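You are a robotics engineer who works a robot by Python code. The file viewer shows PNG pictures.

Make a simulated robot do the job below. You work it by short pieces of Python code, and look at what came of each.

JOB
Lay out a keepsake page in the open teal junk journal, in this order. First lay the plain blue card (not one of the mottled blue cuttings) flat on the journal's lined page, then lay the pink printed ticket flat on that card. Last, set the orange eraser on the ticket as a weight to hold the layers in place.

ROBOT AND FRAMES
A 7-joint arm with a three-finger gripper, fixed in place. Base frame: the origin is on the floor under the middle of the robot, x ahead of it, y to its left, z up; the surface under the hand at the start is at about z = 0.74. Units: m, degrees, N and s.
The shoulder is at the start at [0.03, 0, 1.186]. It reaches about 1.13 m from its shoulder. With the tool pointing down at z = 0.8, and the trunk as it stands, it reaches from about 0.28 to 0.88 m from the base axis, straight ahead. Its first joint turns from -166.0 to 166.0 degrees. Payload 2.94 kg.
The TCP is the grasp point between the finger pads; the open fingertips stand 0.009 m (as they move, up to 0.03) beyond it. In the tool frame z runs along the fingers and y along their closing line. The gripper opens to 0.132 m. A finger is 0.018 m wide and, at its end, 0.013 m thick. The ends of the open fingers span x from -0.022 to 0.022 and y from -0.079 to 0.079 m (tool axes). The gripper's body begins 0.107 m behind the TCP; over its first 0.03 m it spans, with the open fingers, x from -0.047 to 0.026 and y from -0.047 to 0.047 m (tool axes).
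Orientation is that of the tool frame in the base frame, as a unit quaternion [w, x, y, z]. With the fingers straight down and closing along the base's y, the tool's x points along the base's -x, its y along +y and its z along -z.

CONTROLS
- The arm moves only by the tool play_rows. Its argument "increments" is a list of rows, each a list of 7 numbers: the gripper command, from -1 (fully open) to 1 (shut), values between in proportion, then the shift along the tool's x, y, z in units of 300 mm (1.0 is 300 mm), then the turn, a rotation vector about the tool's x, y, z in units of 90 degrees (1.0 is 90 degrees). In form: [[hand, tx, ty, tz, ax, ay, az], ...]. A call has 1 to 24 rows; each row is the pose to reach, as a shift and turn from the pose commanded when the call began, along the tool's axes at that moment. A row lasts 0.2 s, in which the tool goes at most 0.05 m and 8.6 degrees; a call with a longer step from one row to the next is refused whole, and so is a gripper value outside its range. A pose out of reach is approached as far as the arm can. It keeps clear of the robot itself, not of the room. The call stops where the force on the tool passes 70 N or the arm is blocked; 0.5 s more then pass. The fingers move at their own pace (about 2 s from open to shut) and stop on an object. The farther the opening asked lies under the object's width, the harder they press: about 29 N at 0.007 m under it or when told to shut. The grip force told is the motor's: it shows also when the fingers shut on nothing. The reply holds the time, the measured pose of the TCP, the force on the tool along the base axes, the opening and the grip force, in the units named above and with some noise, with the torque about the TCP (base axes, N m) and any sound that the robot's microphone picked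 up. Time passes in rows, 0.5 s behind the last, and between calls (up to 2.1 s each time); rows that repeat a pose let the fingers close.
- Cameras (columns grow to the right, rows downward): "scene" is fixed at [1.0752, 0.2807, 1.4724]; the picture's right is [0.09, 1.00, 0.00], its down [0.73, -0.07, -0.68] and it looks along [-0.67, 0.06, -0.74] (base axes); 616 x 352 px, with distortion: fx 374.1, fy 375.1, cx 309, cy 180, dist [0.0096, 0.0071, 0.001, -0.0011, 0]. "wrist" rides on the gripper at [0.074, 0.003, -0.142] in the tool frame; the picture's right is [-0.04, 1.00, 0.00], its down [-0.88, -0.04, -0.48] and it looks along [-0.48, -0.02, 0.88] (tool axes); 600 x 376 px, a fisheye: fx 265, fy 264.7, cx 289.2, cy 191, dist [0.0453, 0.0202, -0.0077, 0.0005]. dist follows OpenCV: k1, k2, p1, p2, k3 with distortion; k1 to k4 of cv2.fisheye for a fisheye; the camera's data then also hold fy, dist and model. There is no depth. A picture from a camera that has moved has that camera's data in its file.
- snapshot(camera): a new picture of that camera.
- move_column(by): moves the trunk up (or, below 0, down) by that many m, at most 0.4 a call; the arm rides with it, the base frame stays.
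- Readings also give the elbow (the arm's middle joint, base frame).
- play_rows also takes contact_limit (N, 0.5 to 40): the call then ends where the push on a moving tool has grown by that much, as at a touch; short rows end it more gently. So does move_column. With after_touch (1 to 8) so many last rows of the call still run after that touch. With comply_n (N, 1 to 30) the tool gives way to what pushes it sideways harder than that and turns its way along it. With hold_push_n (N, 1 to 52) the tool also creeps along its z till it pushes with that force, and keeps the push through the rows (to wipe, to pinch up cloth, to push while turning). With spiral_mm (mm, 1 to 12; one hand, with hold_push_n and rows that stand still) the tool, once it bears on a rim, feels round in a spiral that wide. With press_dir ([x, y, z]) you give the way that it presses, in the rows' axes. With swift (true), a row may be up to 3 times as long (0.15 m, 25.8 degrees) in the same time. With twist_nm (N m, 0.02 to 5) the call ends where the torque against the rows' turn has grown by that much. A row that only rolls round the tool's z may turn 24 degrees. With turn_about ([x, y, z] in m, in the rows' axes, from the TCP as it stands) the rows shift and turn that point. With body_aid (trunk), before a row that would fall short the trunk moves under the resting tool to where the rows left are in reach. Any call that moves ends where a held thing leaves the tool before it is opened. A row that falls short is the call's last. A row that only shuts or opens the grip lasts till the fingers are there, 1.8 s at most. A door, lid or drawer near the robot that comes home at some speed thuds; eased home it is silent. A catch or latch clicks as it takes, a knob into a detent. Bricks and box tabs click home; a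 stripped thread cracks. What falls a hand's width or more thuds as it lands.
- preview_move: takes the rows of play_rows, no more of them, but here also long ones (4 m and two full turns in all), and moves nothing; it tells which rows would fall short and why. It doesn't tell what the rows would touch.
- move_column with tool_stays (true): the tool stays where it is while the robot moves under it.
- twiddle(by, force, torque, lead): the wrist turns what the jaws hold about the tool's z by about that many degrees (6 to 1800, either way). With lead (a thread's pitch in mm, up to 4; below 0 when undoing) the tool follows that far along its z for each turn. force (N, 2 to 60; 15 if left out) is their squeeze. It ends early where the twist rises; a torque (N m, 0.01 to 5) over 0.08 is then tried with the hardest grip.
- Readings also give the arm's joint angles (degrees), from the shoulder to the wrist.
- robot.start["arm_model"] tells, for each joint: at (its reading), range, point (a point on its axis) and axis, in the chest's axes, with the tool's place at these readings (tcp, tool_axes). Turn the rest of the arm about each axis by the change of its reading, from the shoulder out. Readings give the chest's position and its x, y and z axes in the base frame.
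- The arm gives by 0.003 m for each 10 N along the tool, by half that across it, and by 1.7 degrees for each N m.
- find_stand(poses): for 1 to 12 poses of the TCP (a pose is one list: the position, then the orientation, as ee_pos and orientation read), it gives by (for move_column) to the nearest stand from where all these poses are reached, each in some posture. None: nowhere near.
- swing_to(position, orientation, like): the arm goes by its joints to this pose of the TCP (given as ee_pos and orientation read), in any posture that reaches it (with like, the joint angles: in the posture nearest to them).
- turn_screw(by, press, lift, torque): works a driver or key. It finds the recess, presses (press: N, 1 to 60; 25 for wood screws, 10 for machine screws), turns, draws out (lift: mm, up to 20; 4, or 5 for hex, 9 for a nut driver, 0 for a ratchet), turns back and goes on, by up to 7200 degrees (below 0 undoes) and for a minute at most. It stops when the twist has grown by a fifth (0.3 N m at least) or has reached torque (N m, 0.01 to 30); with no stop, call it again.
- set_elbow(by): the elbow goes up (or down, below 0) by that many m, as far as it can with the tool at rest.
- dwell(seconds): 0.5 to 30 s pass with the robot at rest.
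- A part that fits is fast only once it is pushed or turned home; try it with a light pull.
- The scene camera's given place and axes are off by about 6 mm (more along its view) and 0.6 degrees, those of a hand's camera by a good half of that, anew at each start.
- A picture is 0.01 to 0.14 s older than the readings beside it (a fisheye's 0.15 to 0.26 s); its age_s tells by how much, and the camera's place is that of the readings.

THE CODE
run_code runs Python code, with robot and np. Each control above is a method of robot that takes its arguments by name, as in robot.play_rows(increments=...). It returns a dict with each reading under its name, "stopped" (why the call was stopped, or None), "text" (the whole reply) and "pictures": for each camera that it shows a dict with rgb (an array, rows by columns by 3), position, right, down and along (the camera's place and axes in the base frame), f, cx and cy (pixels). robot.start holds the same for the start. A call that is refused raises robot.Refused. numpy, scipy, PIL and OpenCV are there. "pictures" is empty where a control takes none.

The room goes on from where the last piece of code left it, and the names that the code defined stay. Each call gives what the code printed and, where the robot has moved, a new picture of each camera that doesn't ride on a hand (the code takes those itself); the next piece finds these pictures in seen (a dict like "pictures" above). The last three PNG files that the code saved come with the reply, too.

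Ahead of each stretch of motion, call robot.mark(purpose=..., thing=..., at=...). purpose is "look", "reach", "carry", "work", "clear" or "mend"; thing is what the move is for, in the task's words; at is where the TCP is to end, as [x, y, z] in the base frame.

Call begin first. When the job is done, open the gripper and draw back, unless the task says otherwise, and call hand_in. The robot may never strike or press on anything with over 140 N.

Request:
begin()

```text
The code runs in /workdir/runs/start0.
time: 0.0
ee_pos: [0.6771, 0.0416, 0.9318]
orientation: [-0.001, 0.0, 1.0, 0.0]
wrist_force: [-0.4, 0.2, 0.1]
moment: [0.02, 0.01, 0.0]
opening: 0.1323
finger_force: 0.0
joint angles: [-3.6, 30.5, 25.7, 79.1, 0.0, 44.4, 3.6]
elbow: [0.3526, 0.021, 1.4719]
trunk travel left (down, up): [-0.25, 0.29]
chest position: [0.007, 0.0022, 1.1856]
chest axes: [[1.0, 0.0004, -0.0057], [-0.0004, 1.0, -0.0013], [0.0057, 0.0013, 1.0]]
at 0 s; pictures: scene
```

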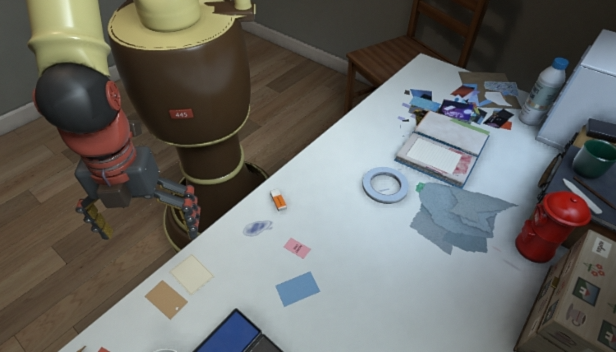

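```python
from PIL import Image
import cv2
print({k:v for k,v in robot.start.items() if k not in ('pictures','text')})
s=robot.snapshot(camera='scene'); w=robot.snapshot(camera='wrist')
S=s['pictures']['scene']; W=w['pictures']['wrist']
print({k:v for k,v in S.items() if k!='rgb'})
print({k:v for k,v in W.items() if k!='rgb'})
Image.fromarray(S['rgb']).resize((1848,1056),Image.LANCZOS).save('s.png')
Image.fromarray(W['rgb']).resize((1500,940),Image.LANCZOS).save('w.png')
```

```text
{'stopped': None, 'time': 0.0, 'ee_pos': [0.6771, 0.0416, 0.9318], 'orientation': [-0.001, 0.0, 1.0, 0.0], 'wrist_force': [-0.4, 0.2, 0.1], 'moment': [0.02, 0.01, 0.0], 'opening': 0.1323, 'finger_force': 0.0, 'joint angles': [-3.6, 30.5, 25.7, 79.1, 0.0, 44.4, 3.6], 'elbow': [0.3526, 0.021, 1.4719], 'trunk travel left (down, up)': [-0.25, 0.29], 'chest position': [0.007, 0.0022, 1.1856], 'chest axes': [[1.0, 0.0004, -0.0057], [-0.0004, 1.0, -0.0013], [0.0057, 0.0013, 1.0]], 'arm_model': {'at': [-3.6, 30.54, 25.67, 79.1, 0.0, 44.43, 3.58], 'range': [[-164.0, 164.0], [-84.0, 118.0], [-26.0, 95.0], [2.0, 147.0], [-164.0, 164.0], [-115.0, 115.0], [-172.0, 172.0]], 'point': [[0.0242, -0.0013, -0.1768], [0.0232, -0.0016, 0.0012], [0.1355, 0.0053, 0.1945], [0.3435, 0.0184, 0.2855], [0.4661, 0.0261, 0.2215], [0.6643, 0.0388, 0.0231], [0.665, 0.0389, -0.0469]], 'axis': [[0.0057, 0.0013, -1.0], [-0.0629, 0.998, 0.0009], [-0.0629, 0.998, 0.0009], [-0.0629, 0.998, 0.0009], [0.706, 0.0451, -0.7068], [-0.0629, 0.998, 0.0009], [0.0104, 0.0016, -0.9999]], 'slides': [False, False, False, False, False, False, False], 'tcp': [0.6671, 0.0392, -0.2448], 'tool_axes': [[-0.9999, -0.0004, -0.0104], [-0.0005, 1.0, 0.0016], [0.0104, 0.0016, -0.9999]]}}
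{'position': array([1.0752, 0.2807, 1.4724]), 'right': array([0.092 , 0.9958, 0.    ]), 'down': array([ 0.7343, -0.0678, -0.6754]), 'along': array([-0.6726,  0.0621, -0.7374]), 'f': 374.1, 'cx': 309.0, 'cy': 180.0, 'fy': 375.1, 'dist': array([ 0.0096,  0.0071,  0.001 , -0.0011,  0.    ]), 'model': 'radial', 'age_s': 0.052}
{'position': array([0.6026, 0.0449, 1.075 ]), 'right': array([ 0.0421,  0.9991, -0.0015]), 'down': array([ 0.8785, -0.0363,  0.4763]), 'along': array([ 0.4759, -0.0213, -0.8793]), 'f': 265.0, 'cx': 289.2, 'cy': 191.0, 'fy': 264.7, 'dist': array([ 0.0453,  0.0202, -0.0077,  0.0005]), 'model': 'fisheye', 'age_s': 0.203}
at 0 s; pictures: s.png, w.png
```

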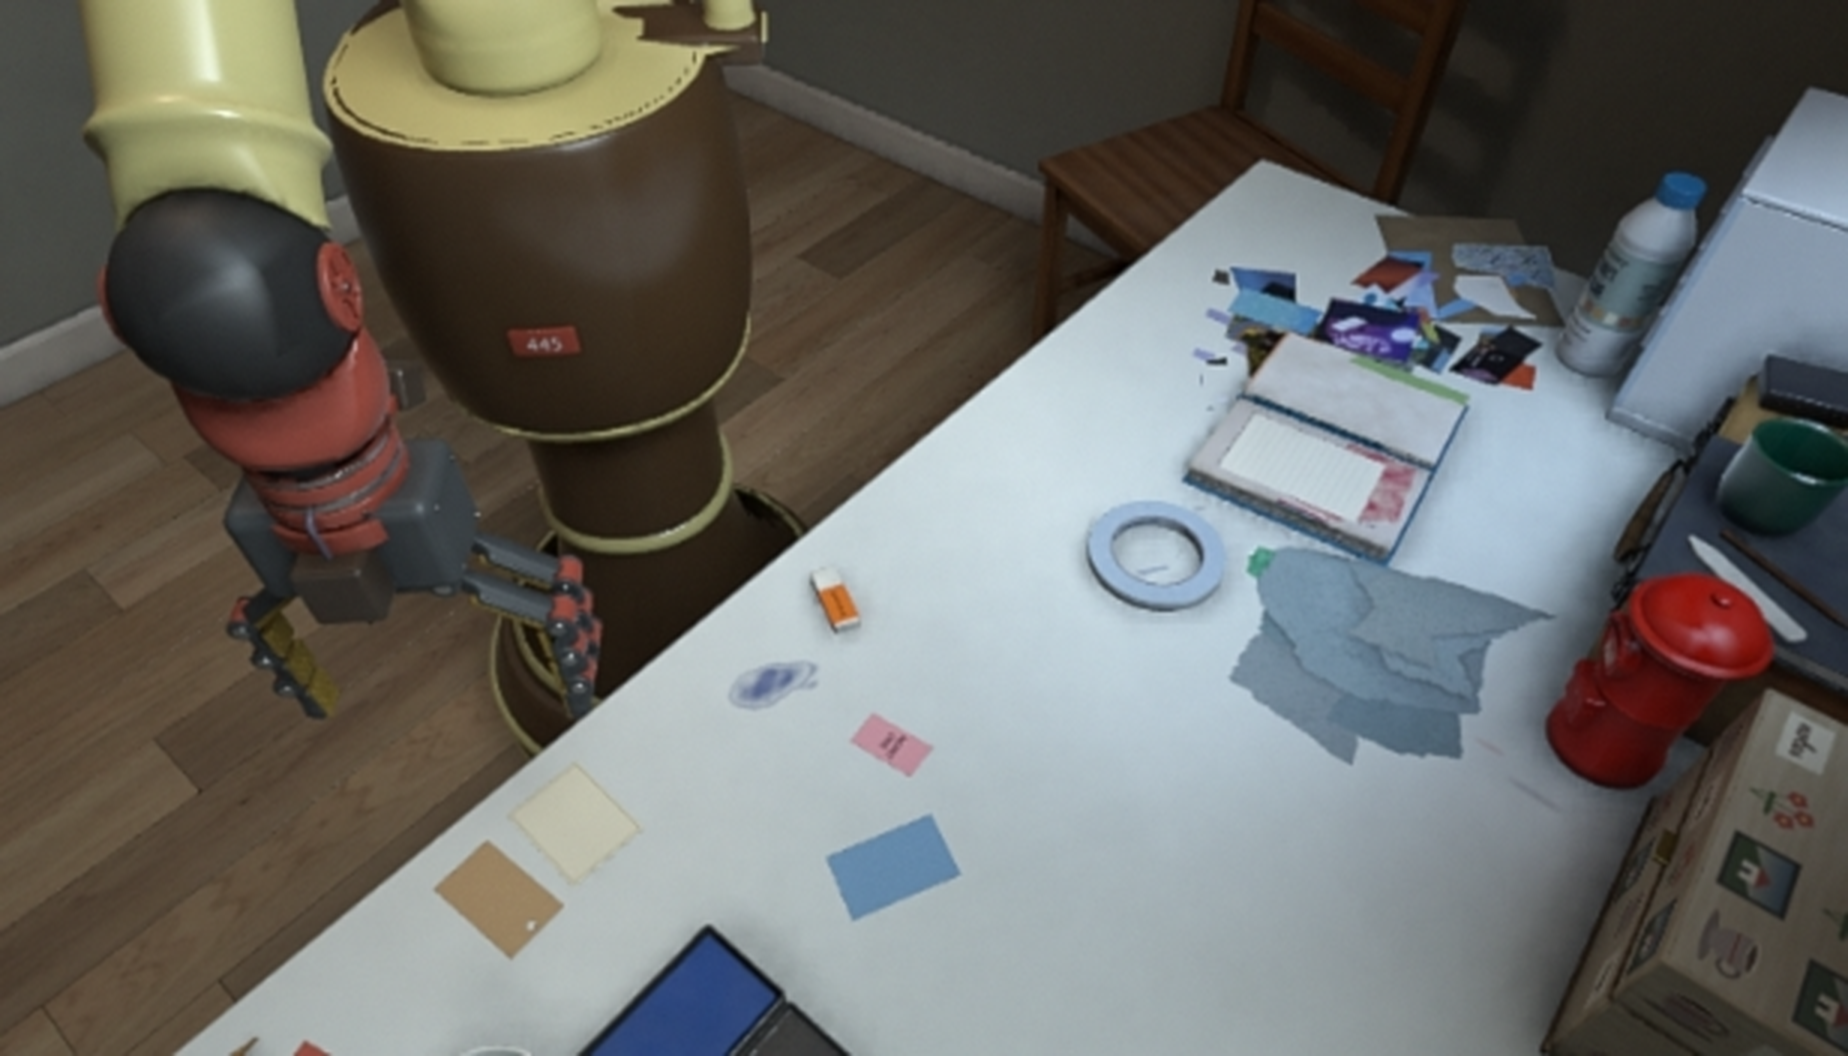

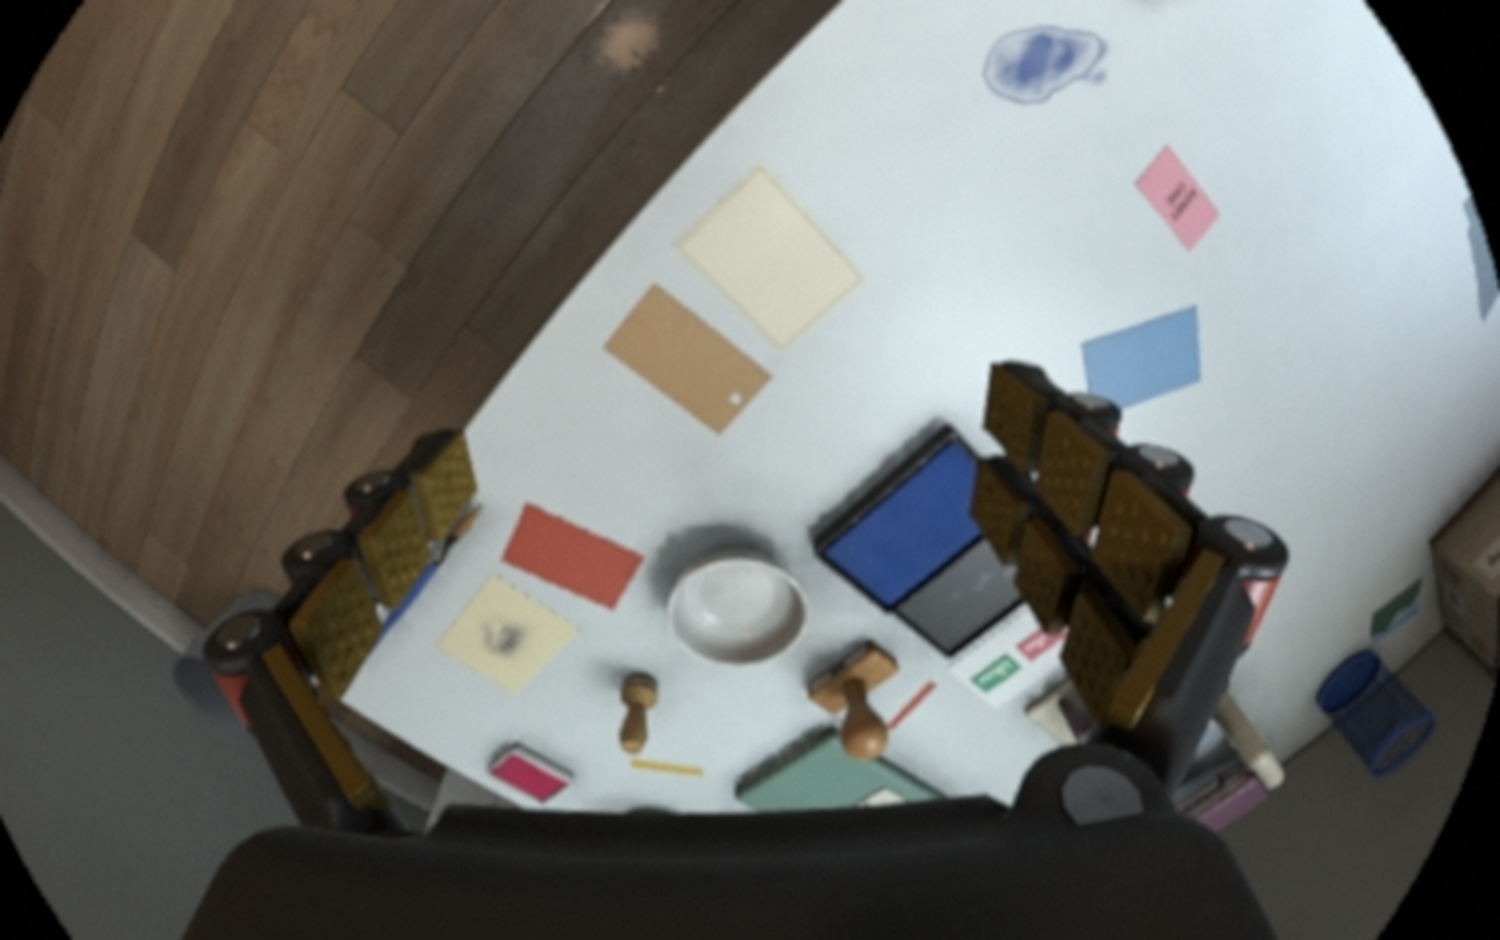

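```python
from scipy.spatial.transform import Rotation as Rot
def ray(P,u,v):
    K=np.array([[P['f'],0,P['cx']],[0,P['fy'],P['cy']],[0,0,1.]])
    pt=np.array([[[u,v]]],float)
    if P['model']=='fisheye': n=cv2.fisheye.undistortPoints(pt,K,np.array(P['dist'],float))[0,0]
    else: n=cv2.undistortPoints(pt,K,np.array(P['dist'],float))[0,0]
    d=n[0]*np.array(P['right'])+n[1]*np.array(P['down'])+np.array(P['along'])
    return d/np.linalg.norm(d)
def onz(P,u,v,z=0.74):
    d=ray(P,u,v); o=np.array(P['position']); return o+d*(z-o[2])/d[2]
def proj(P,X):
    X=np.atleast_2d(np.array(X,float))-np.array(P['position'])
    c=np.stack([X@np.array(P['right']),X@np.array(P['down']),X@np.array(P['along'])],1)
    K=np.array([[P['f'],0,P['cx']],[0,P['fy'],P['cy']],[0,0,1.]])
    if P['model']=='fisheye':
        r=np.hypot(c[:,0],c[:,1]); th=np.arctan2(r,c[:,2]); k=P['dist']
        td=th*(1+k[0]*th**2+k[1]*th**4+k[2]*th**6+k[3]*th**8)
        s=td/np.maximum(r,1e-9)
        return np.stack([P['f']*c[:,0]*s+P['cx'],P['fy']*c[:,1]*s+P['cy']],1)
    return cv2.projectPoints(c.reshape(-1,1,3),np.zeros(3),np.zeros(3),K,np.array(P['dist'],float))[0].reshape(-1,2)
def avg(cam,n=8):
    ps=[robot.snapshot(camera=cam)['pictures'][cam] for _ in range(n)]
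    P=dict(ps[-1]); P['rgb']=np.mean([p['rgb'].astype(float) for p in ps],0).round().astype(np.uint8)
    for k in ('position','right','down','along'): P[k]=np.mean([p[k] for p in ps],0)
    return P
def crop(P,u0,v0,u1,v1,name,k=8):
    Image.fromarray(P['rgb'][v0:v1,u0:u1]).resize(((u1-u0)*k,(v1-v0)*k),Image.BICUBIC).save(name)
def ortho(P,x0,x1,y0,y1,z=0.74,res=0.0005,name=None,grid=0.05):
    # rows: x grows downward ; columns: y grows to right
    xs=np.arange(x0,x1,res); ys=np.arange(y0,y1,res)
    X,Y=np.meshgrid(xs,ys,indexing='ij')
    uv=proj(P,np.stack([X.ravel(),Y.ravel(),np.full(X.size,z)],1)).reshape(len(xs),len(ys),2).astype(np.float32)
    im=cv2.remap(P['rgb'],uv[...,0],uv[...,1],cv2.INTER_CUBIC)
    if name:
        o=im.copy()
        if grid:
            for x in np.arange(np.ceil(x0/grid)*grid,x1,grid):
                r=int(round((x-x0)/res)); o[r:r+1,::4]=(255,0,0); cv2.putText(o,'%.2f'%x,(2,r-2),0,0.45,(255,0,0),1)
            for y in np.arange(np.ceil(y0/grid)*grid,y1,grid):
                c=int(round((y-y0)/res)); o[::4,c:c+1]=(255,0,0); cv2.putText(o,'%.2f'%y,(c+2,12),0,0.45,(255,0,0),1)
        Image.fromarray(o).save(name)
    return im
S0=avg('scene'); W0=avg('wrist')
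ortho(S0,0.15,0.85,-0.1,0.85,res=0.0006,name='a.png')
ortho(W0,0.35,0.85,-0.1,0.5,res=0.0005,name='b.png')
crop(S0,380,90,510,200,'c.png',10)
```

```text
at 0 s; pictures: a.png, b.png, c.png
```

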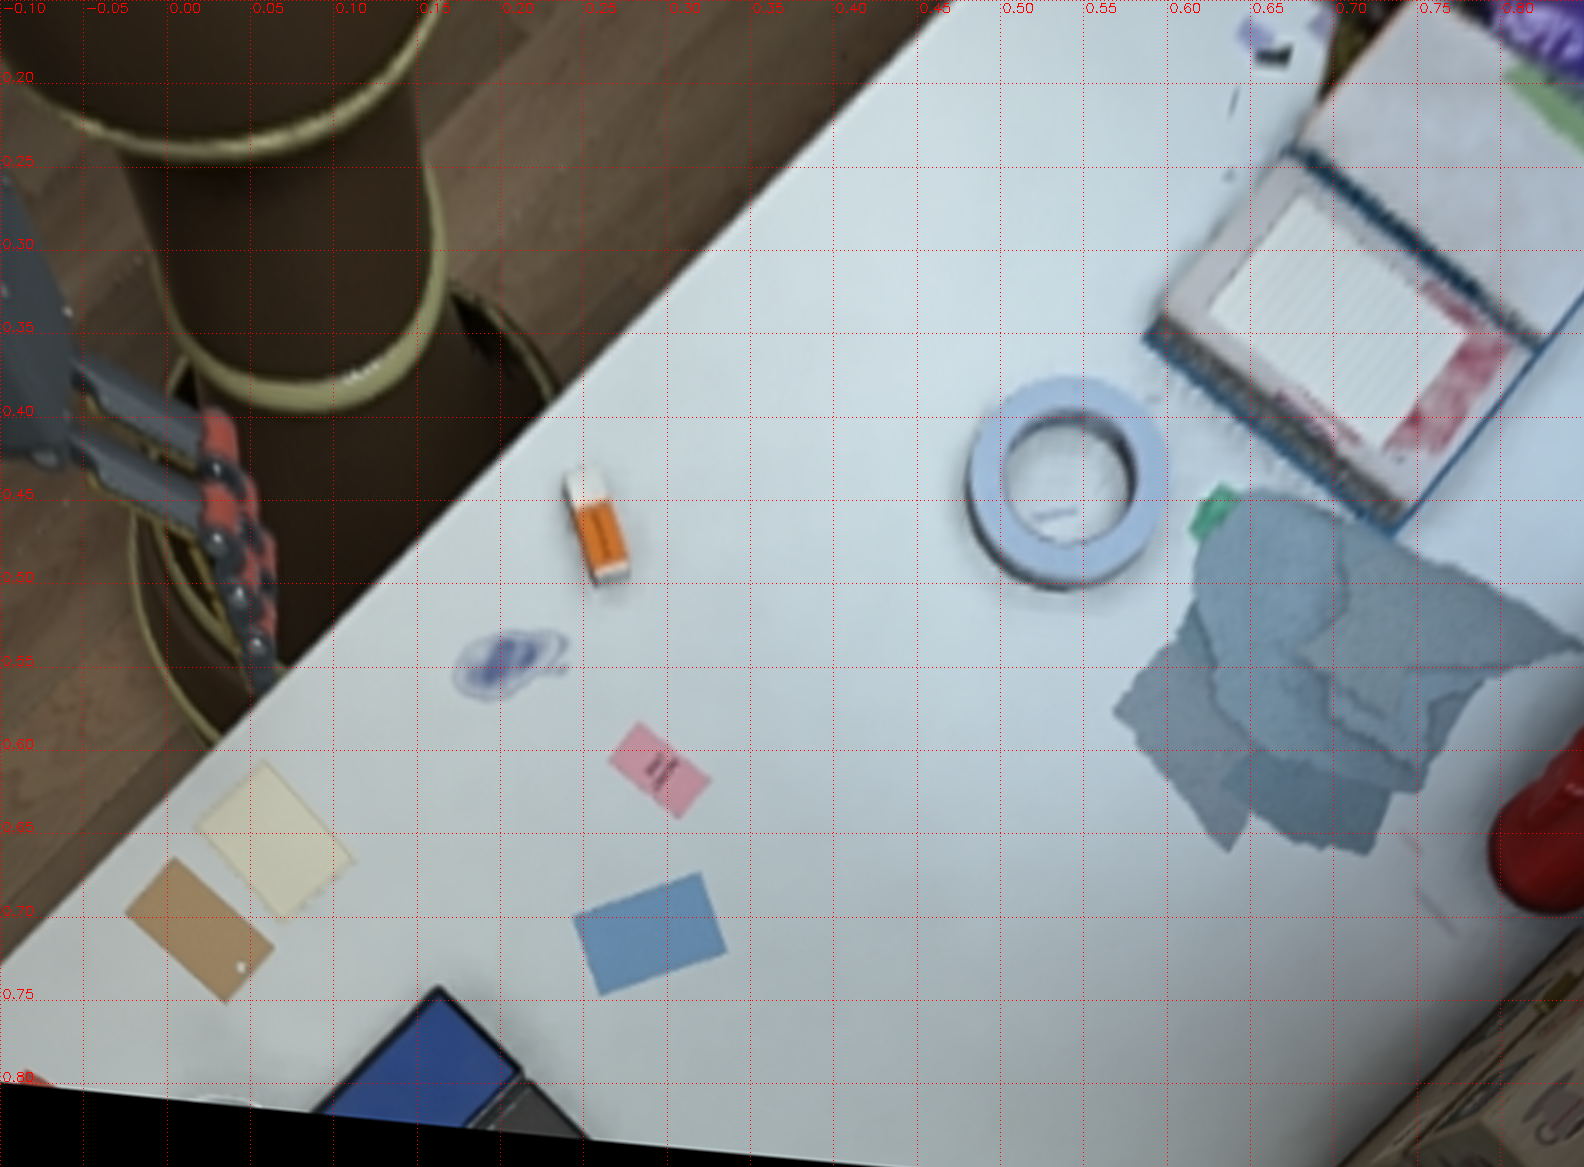

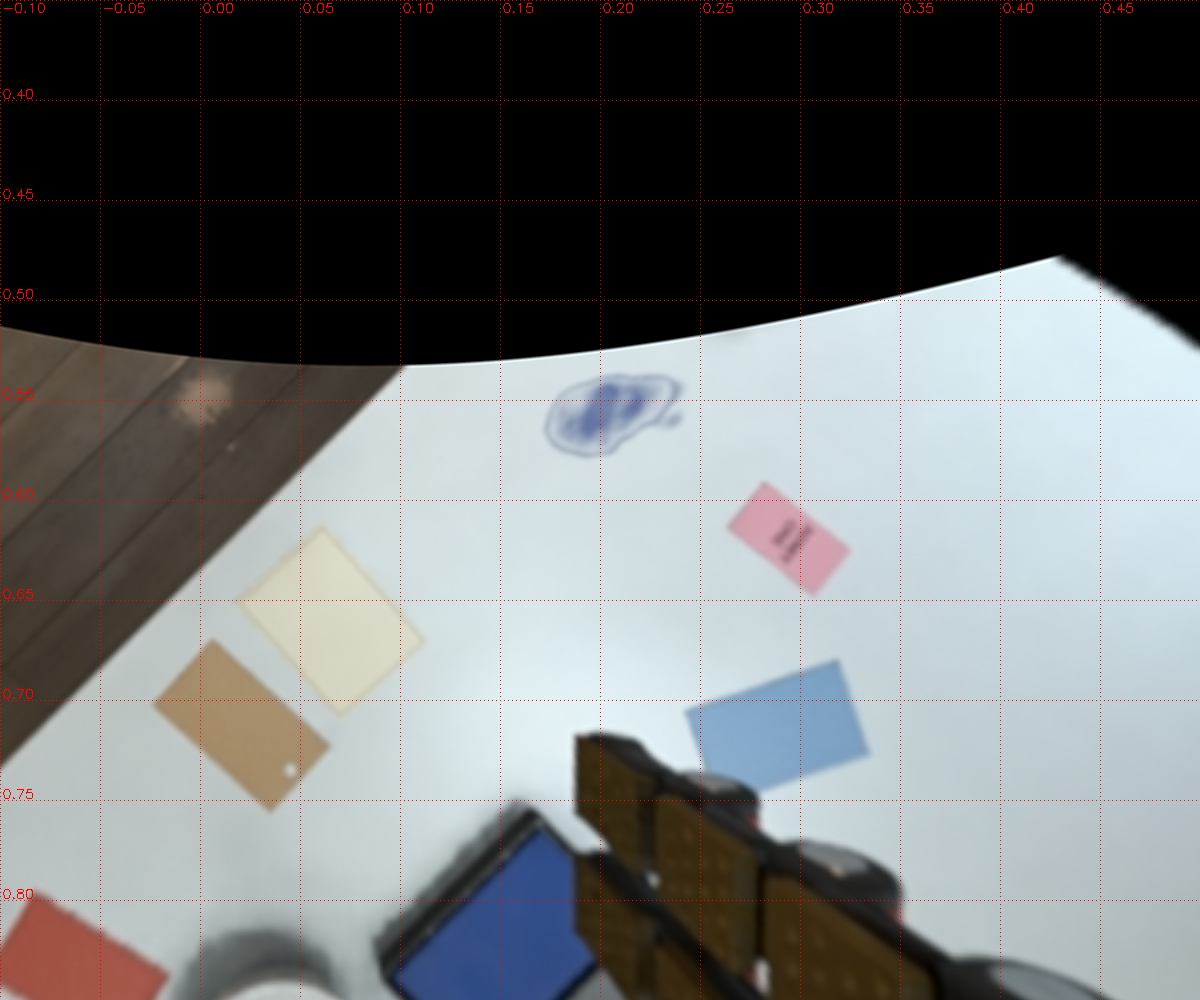

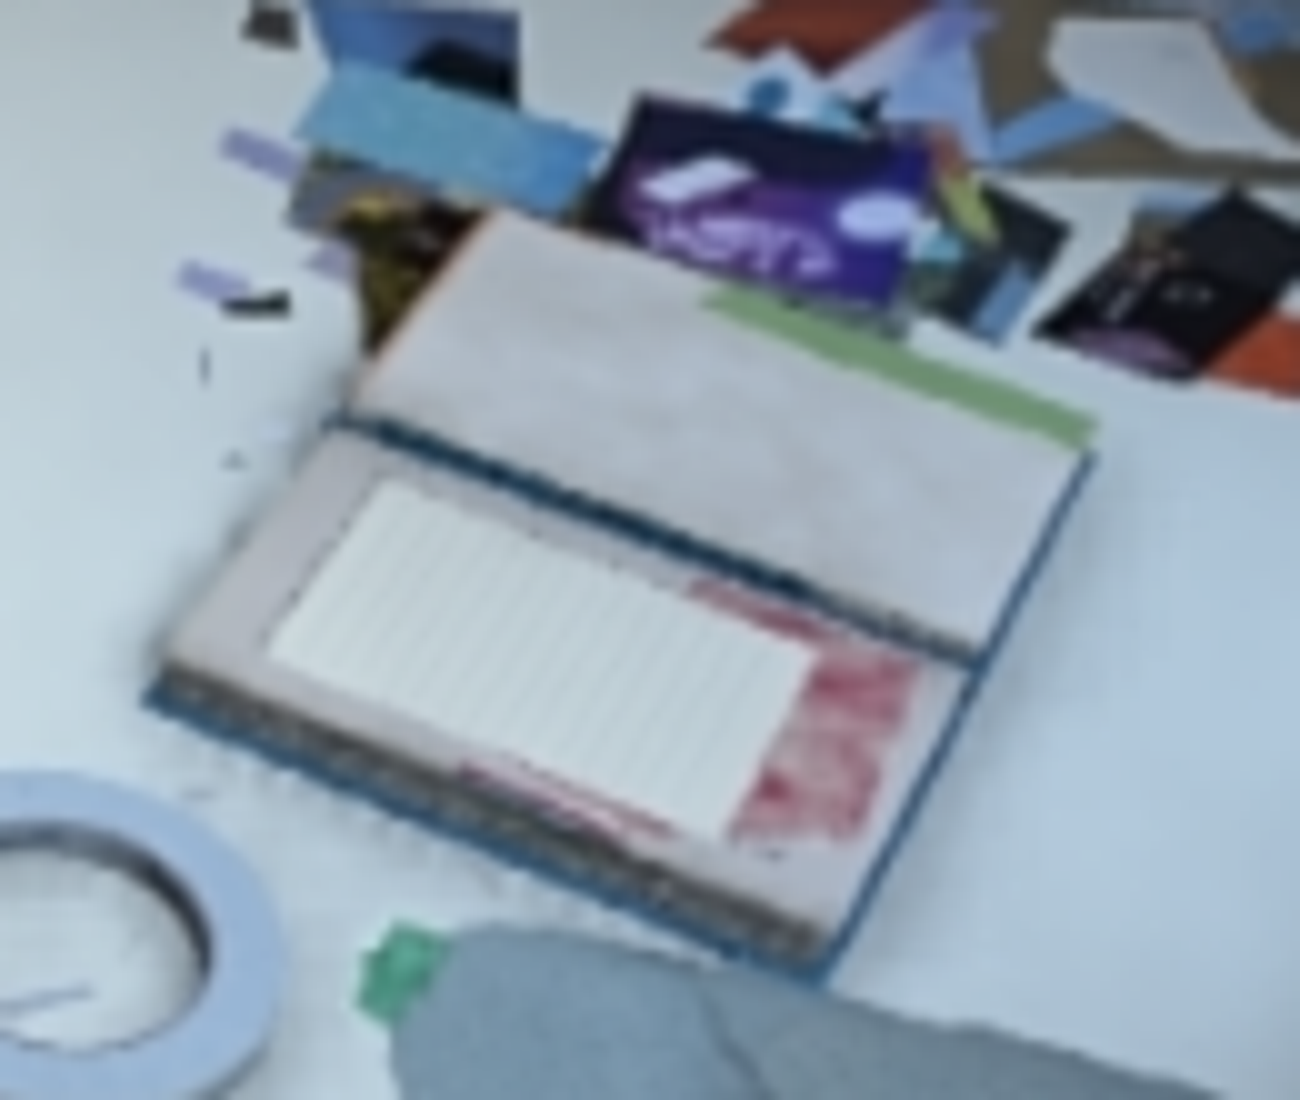

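```python
def fitrect(P,c,half=0.06,z=0.74,res=0.00025,kind='blue',name=None):
    x0,y0=c[0]-half,c[1]-half
    im=ortho(P,x0,c[0]+half,y0,c[1]+half,z=z,res=res).astype(float)
    R,G,B=im[...,0],im[...,1],im[...,2]
    sc={'blue':(B-R),'pink':(R-G),'orange':(R-B)}[kind]
    sc=cv2.GaussianBlur(sc,(0,0),1.5)
    n=sc.shape[0]//2; k=int(0.008/res)
    fg=np.percentile(sc[n-k:n+k,n-k:n+k],70); bg=np.median(np.r_[sc[0],sc[-1],sc[:,0],sc[:,-1]])
    m=(sc>(fg+bg)/2).astype(np.uint8)
    cs,_=cv2.findContours(m,cv2.RETR_EXTERNAL,cv2.CHAIN_APPROX_NONE)
    cs=sorted(cs,key=lambda q:-cv2.pointPolygonTest(q,(float(n),float(n)),True))
    mm=np.zeros_like(m); cv2.drawContours(mm,cs,0,1,-1)
    ii,jj=np.nonzero(mm); pts=np.stack([x0+ii*res,y0+jj*res],1)
    cen=pts.mean(0); ev,V=np.linalg.eigh(np.cov(pts.T)); L=np.sqrt(12*ev)
    ang=np.degrees(np.arctan2(V[1,1],V[0,1]))%180
    if name:
        o=im.astype(np.uint8).copy(); cv2.drawContours(o,cs,0,(255,255,0),1); Image.fromarray(o).resize((960,960)).save(name)
    return cen.round(4),L[::-1].round(4),round(ang,1)
print('card scene',fitrect(S0,(0.71,0.29)))
print('ticket scene',fitrect(S0,(0.612,0.295),0.045,kind='pink'))
print('ticket wrist',fitrect(W0,(0.619,0.294),0.045,kind='pink'))
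def Rdown(yaw):
    a=np.radians(yaw); y=np.array([np.cos(a),np.sin(a),0]); z=np.array([0,0,-1.]); return Rot.from_matrix(np.stack([np.cross(y,z),y,z],1))
def q2R(q): return Rot.from_quat([q[1],q[2],q[3],q[0]])
def R2q(R): q=R.as_quat(); return [q[3],q[0],q[1],q[2]]
def gcmd(w): return float(np.clip(1-2*w/0.1323,-1,1))
last=robot.start
poses=[[0.715,0.288,0.768]+R2q(Rdown(198.5)),[0.715,0.288,0.84]+R2q(Rdown(198.5)),[0.36,0.695,0.785]+R2q(Rdown(141.5)),[0.36,0.695,0.86]+R2q(Rdown(141.5)),[0.617,0.294,0.768]+R2q(Rdown(141)),[0.47,0.258,0.77]+R2q(Rdown(108))]
print(robot.find_stand(poses=[[float(v) for v in p] for p in poses])['text'])
def mkrows(p0,R0,ps,Rs,gs):
    rows=[]
    for p,R,g in zip(ps,Rs,gs):
        t=R0.inv().apply(np.array(p)-p0)/0.3; a=np.degrees((R0.inv()*R).as_rotvec())/90
        rows.append([float(g)]+[float(v) for v in t]+[float(v) for v in a])
    return rows
p0=np.array(last['ee_pos']);R0=q2R(last['orientation'])
print(robot.preview_move(increments=mkrows(p0,R0,[(0.715,0.288,0.83),(0.715,0.288,0.768),(0.715,0.288,0.85),(0.36,0.695,0.86),(0.36,0.695,0.785)],[Rdown(198.5)]*3+[Rdown(141.5)]*2,[0]*5))['text'])
crop(W0,380,40,520,190,'a.png',7)
crop(S0,60,130,220,260,'b.png',8)
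```

```text
card scene (array([0.7101, 0.2899]), array([0.0805, 0.0502]), np.float64(109.2))
ticket scene (array([0.6119, 0.2952]), array([0.0554, 0.0304]), np.float64(50.6))
ticket wrist (array([0.6192, 0.2945]), array([0.0552, 0.03  ]), np.float64(51.5))
by: -0.1
every row is in reach
at 0 s; pictures: scene, a.png, b.png
```

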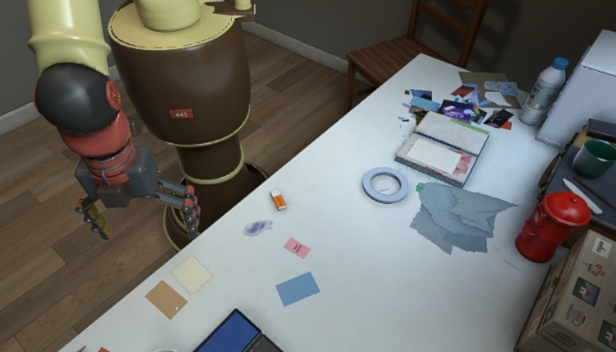

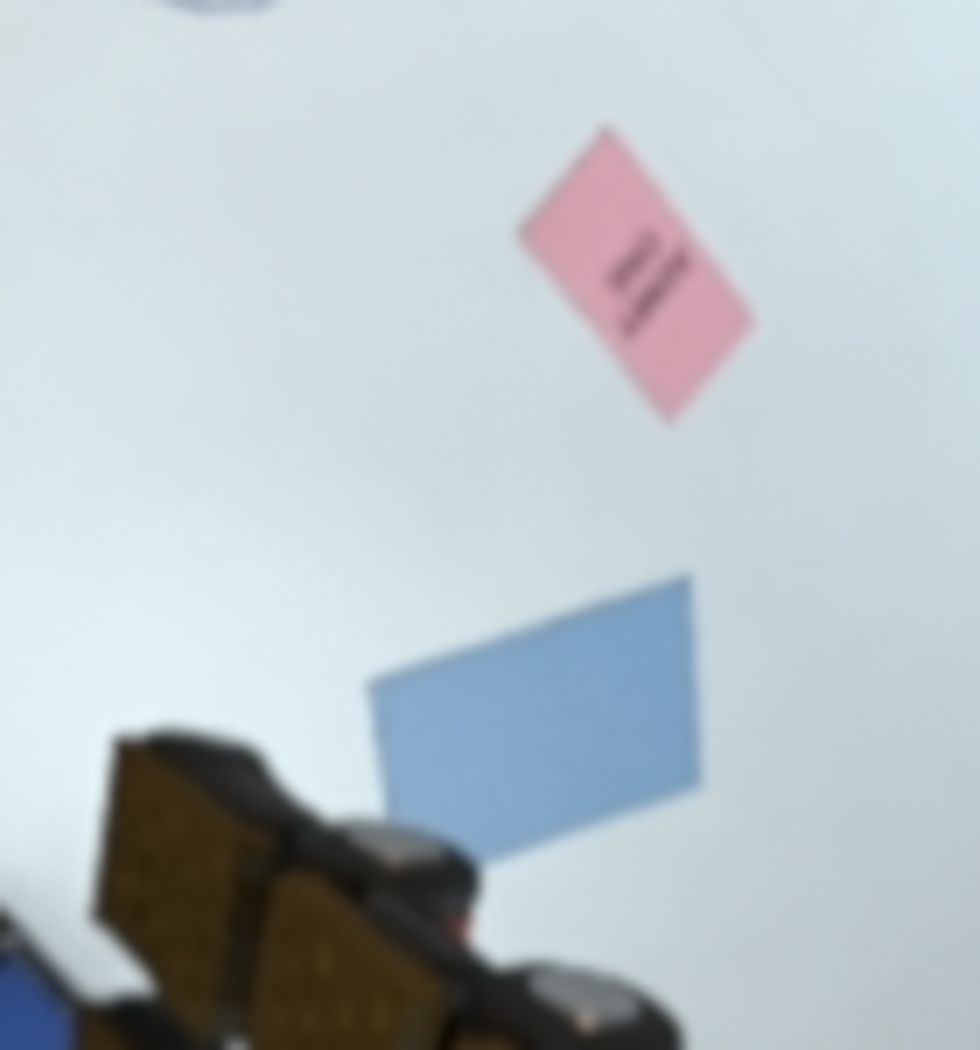

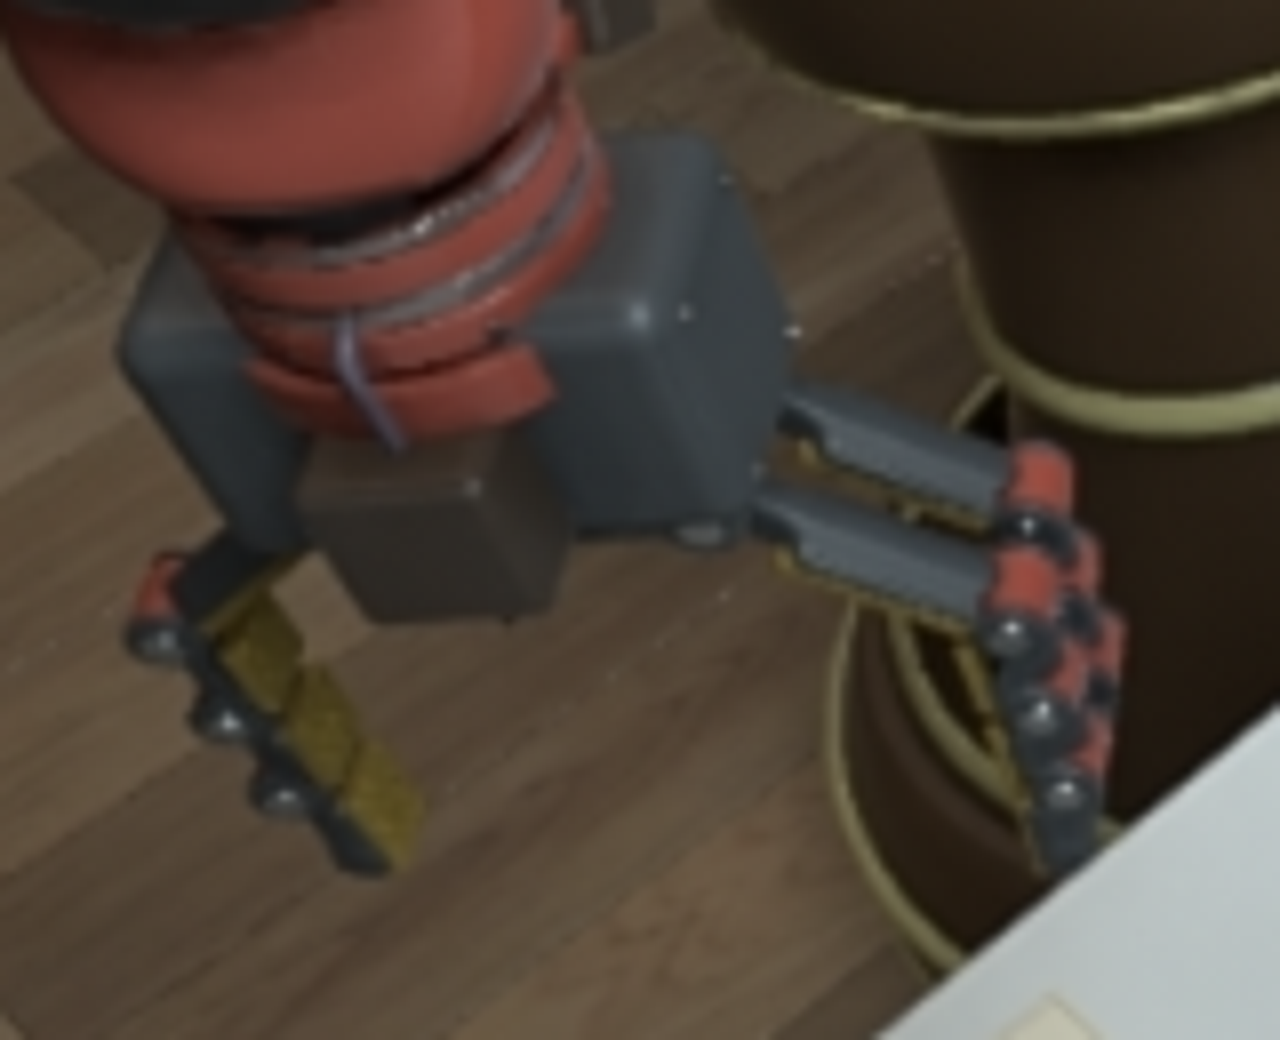

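```python
from scipy.spatial.transform import Slerp
def show(r):
    R=q2R(r['orientation']); z=R.apply([0,0,1]); y=R.apply([0,1,0])
    print('t',r['time'],'pos',r['ee_pos'],'yaw %.1f'%(np.degrees(np.arctan2(y[1],y[0]))%360),'z-tilt',np.degrees(z[:2]).round(2),'F',r['wrist_force'],'M',r['moment'],'open',r['opening'],'gf',r['finger_force'],'stopped',r['stopped'])
def path(ctrl,R0,R1,n,g0,g1,rspan=(0,1),gspan=(0,1)):
    # Bezier through control points, eased arc length
    from scipy.special import comb
    C=np.array(ctrl,float); m=len(C)-1; u=np.linspace(0,1,400)
    B=sum(comb(m,i)*(u**i*(1-u)**(m-i))[:,None]*C[i] for i in range(m+1))
    sl=np.r_[0,np.cumsum(np.linalg.norm(np.diff(B,axis=0),axis=1))]; sl/=max(sl[-1],1e-9)
    v=np.minimum(1,np.minimum(np.arange(n)+0.7,n-0.3-np.arange(n))/3.0); s=np.cumsum(v)/v.sum()
    ps=np.stack([np.interp(s,sl,B[:,k]) for k in range(3)],1)
    f=lambda sp: np.clip((s-sp[0])/(sp[1]-sp[0]),0,1)
    Rs=Slerp([0,1],Rot.concatenate([R0,R1]))(f(rspan))
    return ps,Rs,g0+(g1-g0)*f(gspan)
def pose(): return np.array(last['ee_pos']),q2R(last['orientation'])
def play(ps,Rs,gs,**kw):
    global last
    p0,R0=pose()
    last=robot.play_rows(increments=mkrows(p0,R0,ps,Rs,gs),**kw); show(last); return last
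p0,R0=pose()
tgt=[0.716,0.289,0.815]
robot.mark(purpose='reach',thing='plain blue card',at=[0.716,0.289,0.768])
ps,Rs,gs=path([p0,[0.70,0.2,0.92],[0.716,0.289,0.88],tgt],R0,Rdown(199.5),17,-1,gcmd(0.066),gspan=(0,0.7))
r=play(ps,Rs,gs); print(r['text'])
W1=avg('wrist'); S1=avg('scene')
Image.fromarray(W1['rgb']).resize((1500,940),Image.LANCZOS).save('w.png')
print(fitrect(W1,(0.716,0.289),name='a.png'))
```

```text
t 4.6 pos [0.7148, 0.2876, 0.8163] yaw 199.5 z-tilt [ 0.03 -0.16] F [0.1, -0.4, 0.9] M [-0.01, 0.0, -0.03] open 0.066 gf 0.1 stopped None
time: 4.6
ee_pos: [0.7148, 0.2876, 0.8163]
orientation: [0.001, 0.817, -0.577, 0.001]
wrist_force: [0.1, -0.4, 0.9]
moment: [-0.01, 0.0, -0.03]
opening: 0.066
finger_force: 0.1
joint angles: [-22.8, 53.1, 21.1, 58.5, -0.2, 46.9, -86.6]
elbow: [0.4067, 0.1585, 1.3399]
joints allow a turn about the tool's z of: [260.0, -80.0]
trunk travel left (down, up): [-0.25, 0.29]
chest position: [0.0072, 0.0035, 1.1865]
chest axes: [[1.0, 0.0, -0.0062], [0.0, 1.0, -0.0033], [0.0062, 0.0033, 1.0]]
(array([0.7163, 0.2881]), array([0.0812, 0.0506]), np.float64(108.7))
at 5 s; pictures: scene, w.png, a.png
```

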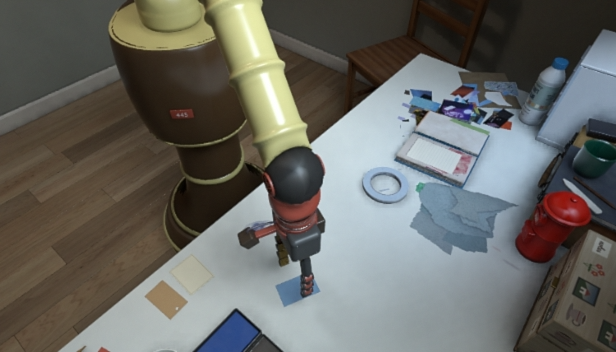

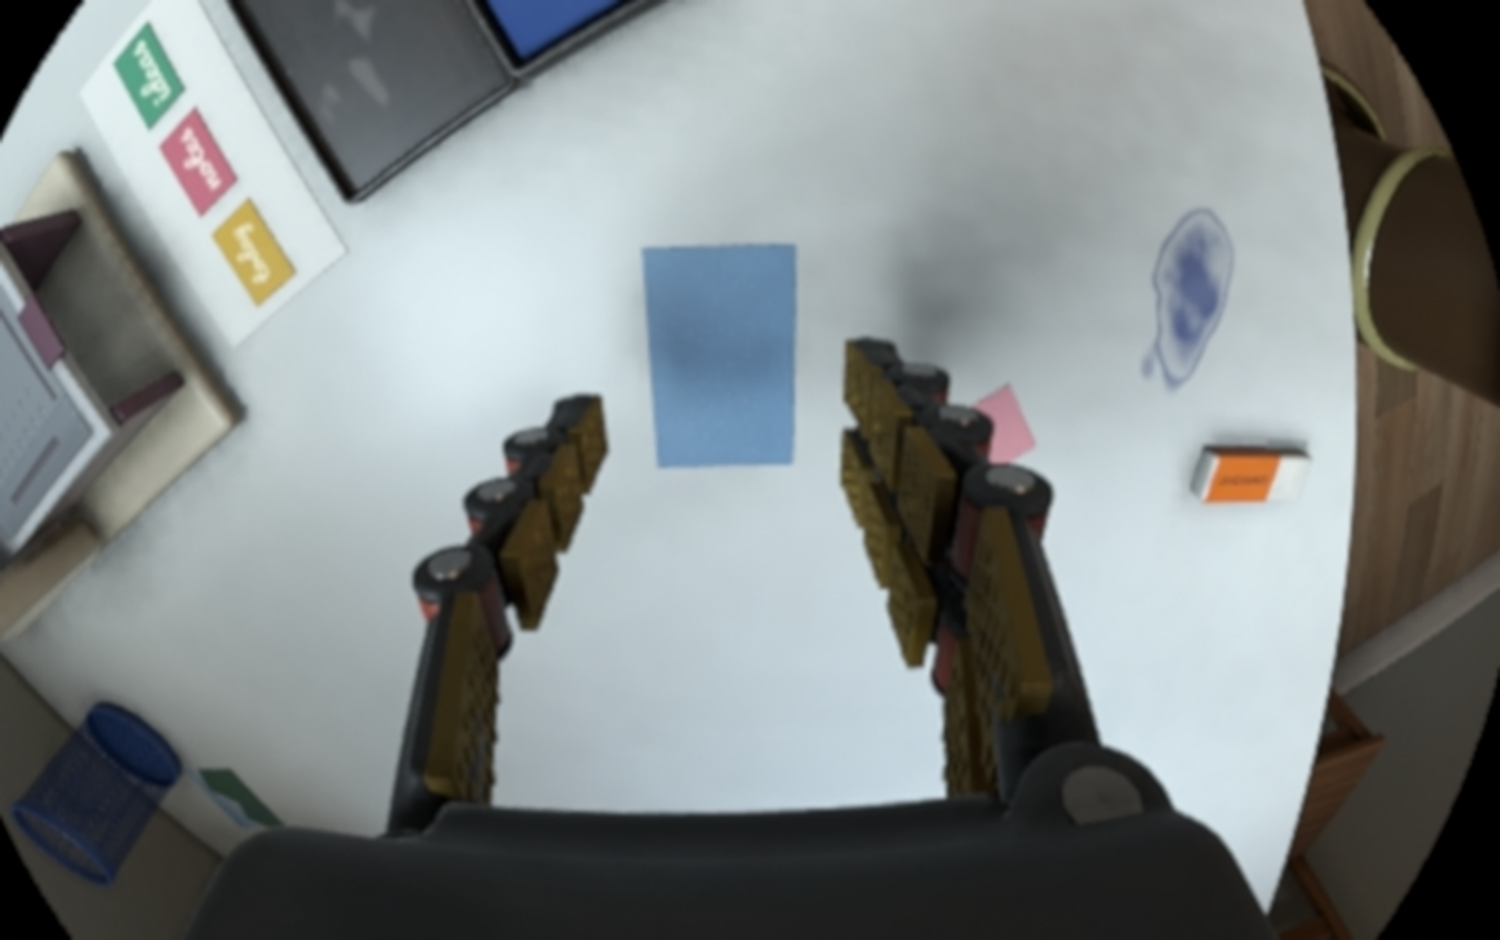

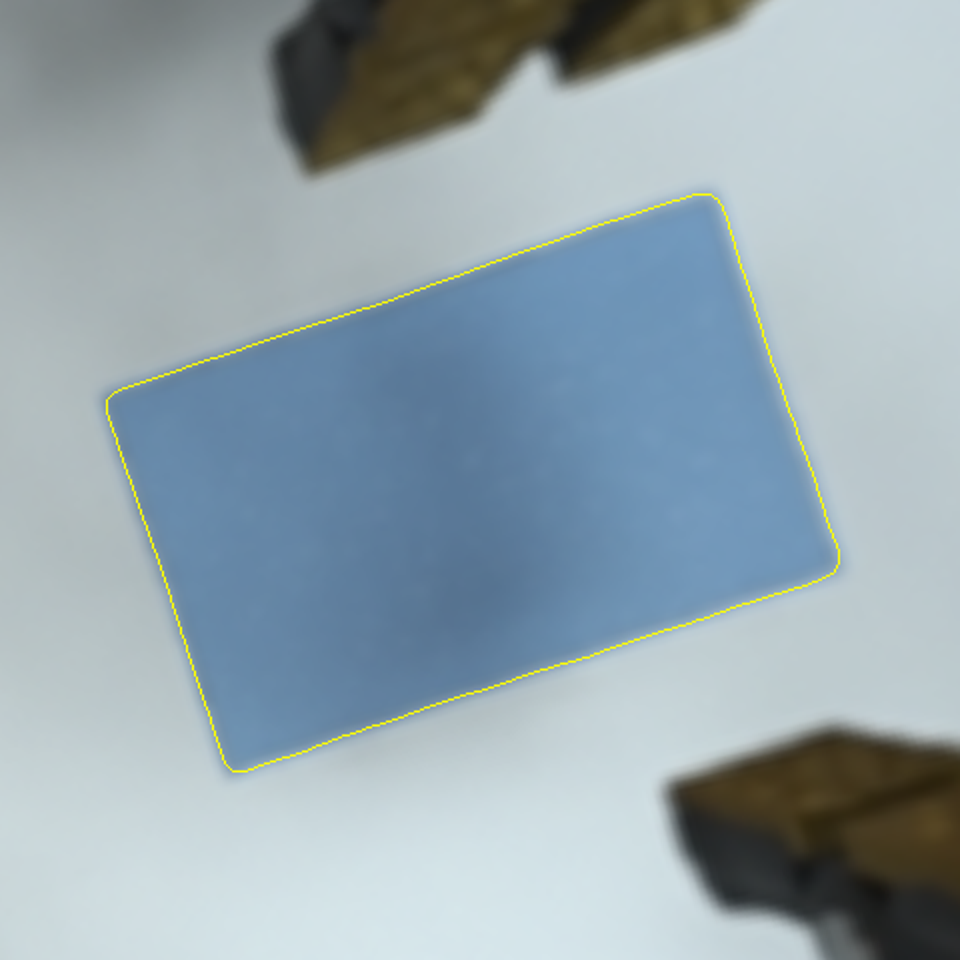

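```python
crop(W1,210,120,380,210,'a.png',9)
p0,R0=pose()
def tooltip(P,u,v,xp):
    p0,R0=pose(); o=R0.inv().apply(P['position']-p0); d=R0.inv().apply(ray(P,u,v)); return o+d*(xp-o[0])/d[0]
print(tooltip(W1,600/2.5-.3,397/2.5-.3,0.009),tooltip(W1,846/2.5-.3,343/2.5-.3,0.022),tooltip(W1,607/2.5-.3,450/2.5-.3,-0.009),tooltip(W1,840/2.5-.3,478/2.5-.3,-0.022))
def tri(obs):
    A=np.zeros((3,3));b=np.zeros(3)
    for P,u,v in obs:
        d=ray(P,u,v);M=np.eye(3)-np.outer(d,d);A+=M;b+=M@P['position']
    X=np.linalg.solve(A,b); return X.round(4),[ (proj(P,X)[0]-[u,v]).round(1) for P,u,v in obs]
print(tri([(W0,380+368/7-.5,40+682/7-.5),(W1,796/2.5-.5,243/2.5-.5)]))
print(tri([(W0,380+690/7-.5,40+573/7-.5),(W1,793/2.5-.5,463/2.5-.5)]))
print(tri([(W0,380+702/7-.5,40+785/7-.5),(W1,658/2.5-.5,467/2.5-.5)]))
ortho(W1,0.40,0.55,0.18,0.33,z=0.752,res=0.0002,name='b.png',grid=0.02)
```

```text
[ 0.009      -0.03429667  0.0239916 ] [0.022      0.03181863 0.02220337] [-0.009      -0.03515454  0.02801221] [-0.022       0.0328145   0.02957153]
(array([0.7053, 0.2412, 0.7411]), [array([-0.3,  0.3]), array([0.3, 0.6])])
(array([0.6793, 0.3182, 0.7399]), [array([-0.4,  0.2]), array([0.2, 0.7])])
(array([0.7271, 0.3345, 0.7396]), [array([-0.3,  0.1]), array([0.2, 0.5])])
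at 5 s; pictures: a.png, b.png
```

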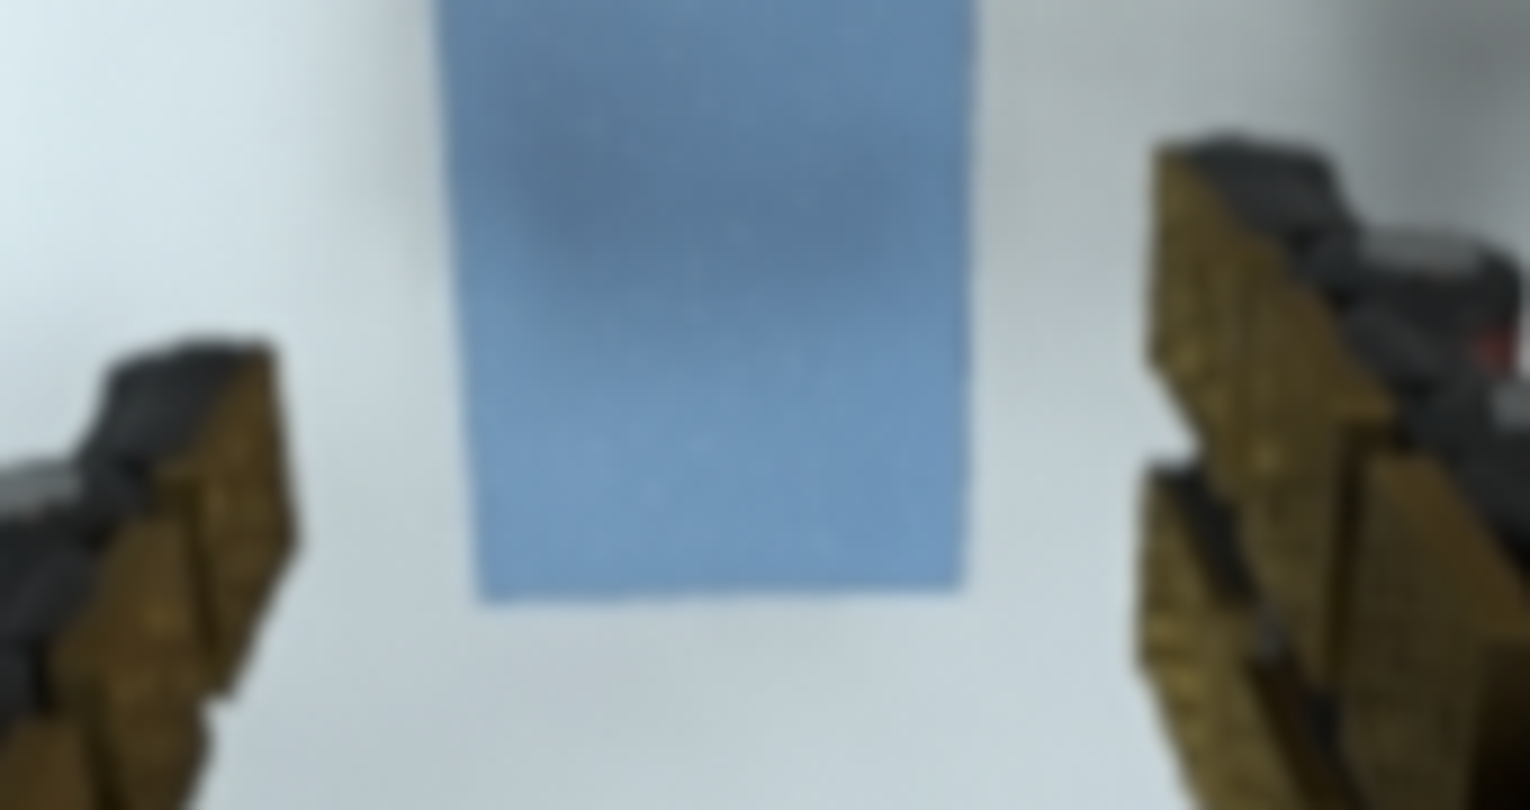

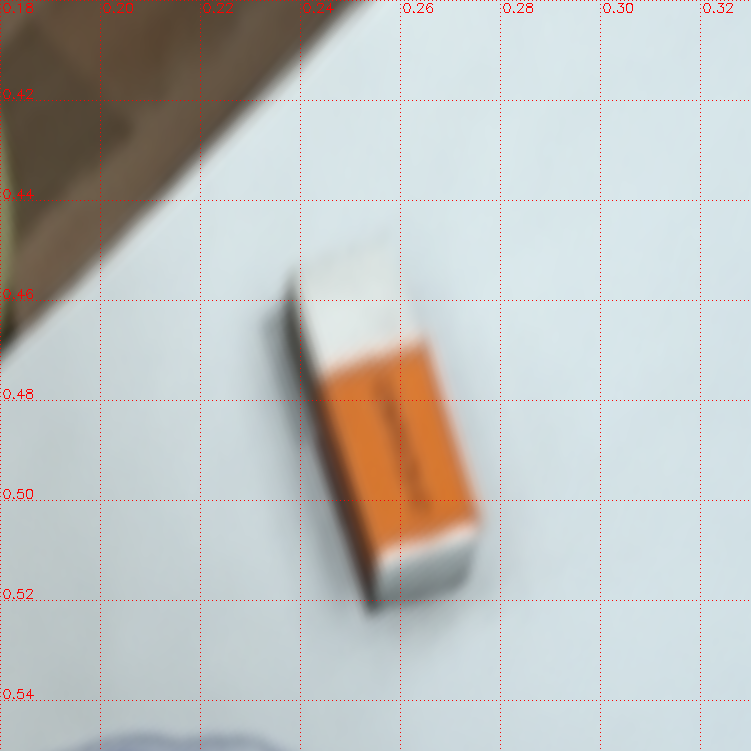

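```python
p0,R0=pose()
robot.mark(purpose='reach',thing='plain blue card',at=[0.7152,0.2877,0.766])
zs=list(np.linspace(p0[2],0.774,9)[1:])+[0.7715,0.7695]+list(np.arange(0.7685,0.7595,-0.001))
ps=[[0.7152,0.2877,z] for z in zs]
Rs=[Rdown(199.0)]*len(zs)
gs=[gcmd(0.059)]*len(zs)
r=play(ps,Rs,gs,contact_limit=2.5); print(r['text'])
W2=avg('wrist',5)
crop(W2,210,100,380,230,'a.png',8)
```

```text
t 8.0 pos [0.7152, 0.29, 0.7686] yaw 199.1 z-tilt [-0.07 -0.09] F [-0.3, -0.8, 0.5] M [0.01, -0.03, -0.01] open 0.0584 gf 0.1 stopped stopped in row 14: the force on the tool changed by as much as was asked; the commanded pose now lies on the row's line, as far along as the tool got
time: 8.0
ee_pos: [0.7152, 0.29, 0.7686]
orientation: [0.001, 0.815, -0.58, 0.0]
wrist_force: [-0.3, -0.8, 0.5]
moment: [0.01, -0.03, -0.01]
opening: 0.0584
finger_force: 0.1
joint angles: [-22.7, 57.8, 21.4, 55.8, 0.0, 44.7, -86.4]
elbow: [0.4126, 0.1598, 1.3061]
joints allow a turn about the tool's z of: [250.0, -80.0]
trunk travel left (down, up): [-0.25, 0.29]
chest position: [0.0073, 0.0036, 1.1865]
chest axes: [[1.0, 0.0, -0.0062], [0.0, 1.0, -0.0033], [0.0062, 0.0033, 1.0]]
stopped in row 14: the force on the tool changed by as much as was asked; the commanded pose now lies on the row's line, as far along as the tool got
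at 8 s; pictures: scene, a.png
```

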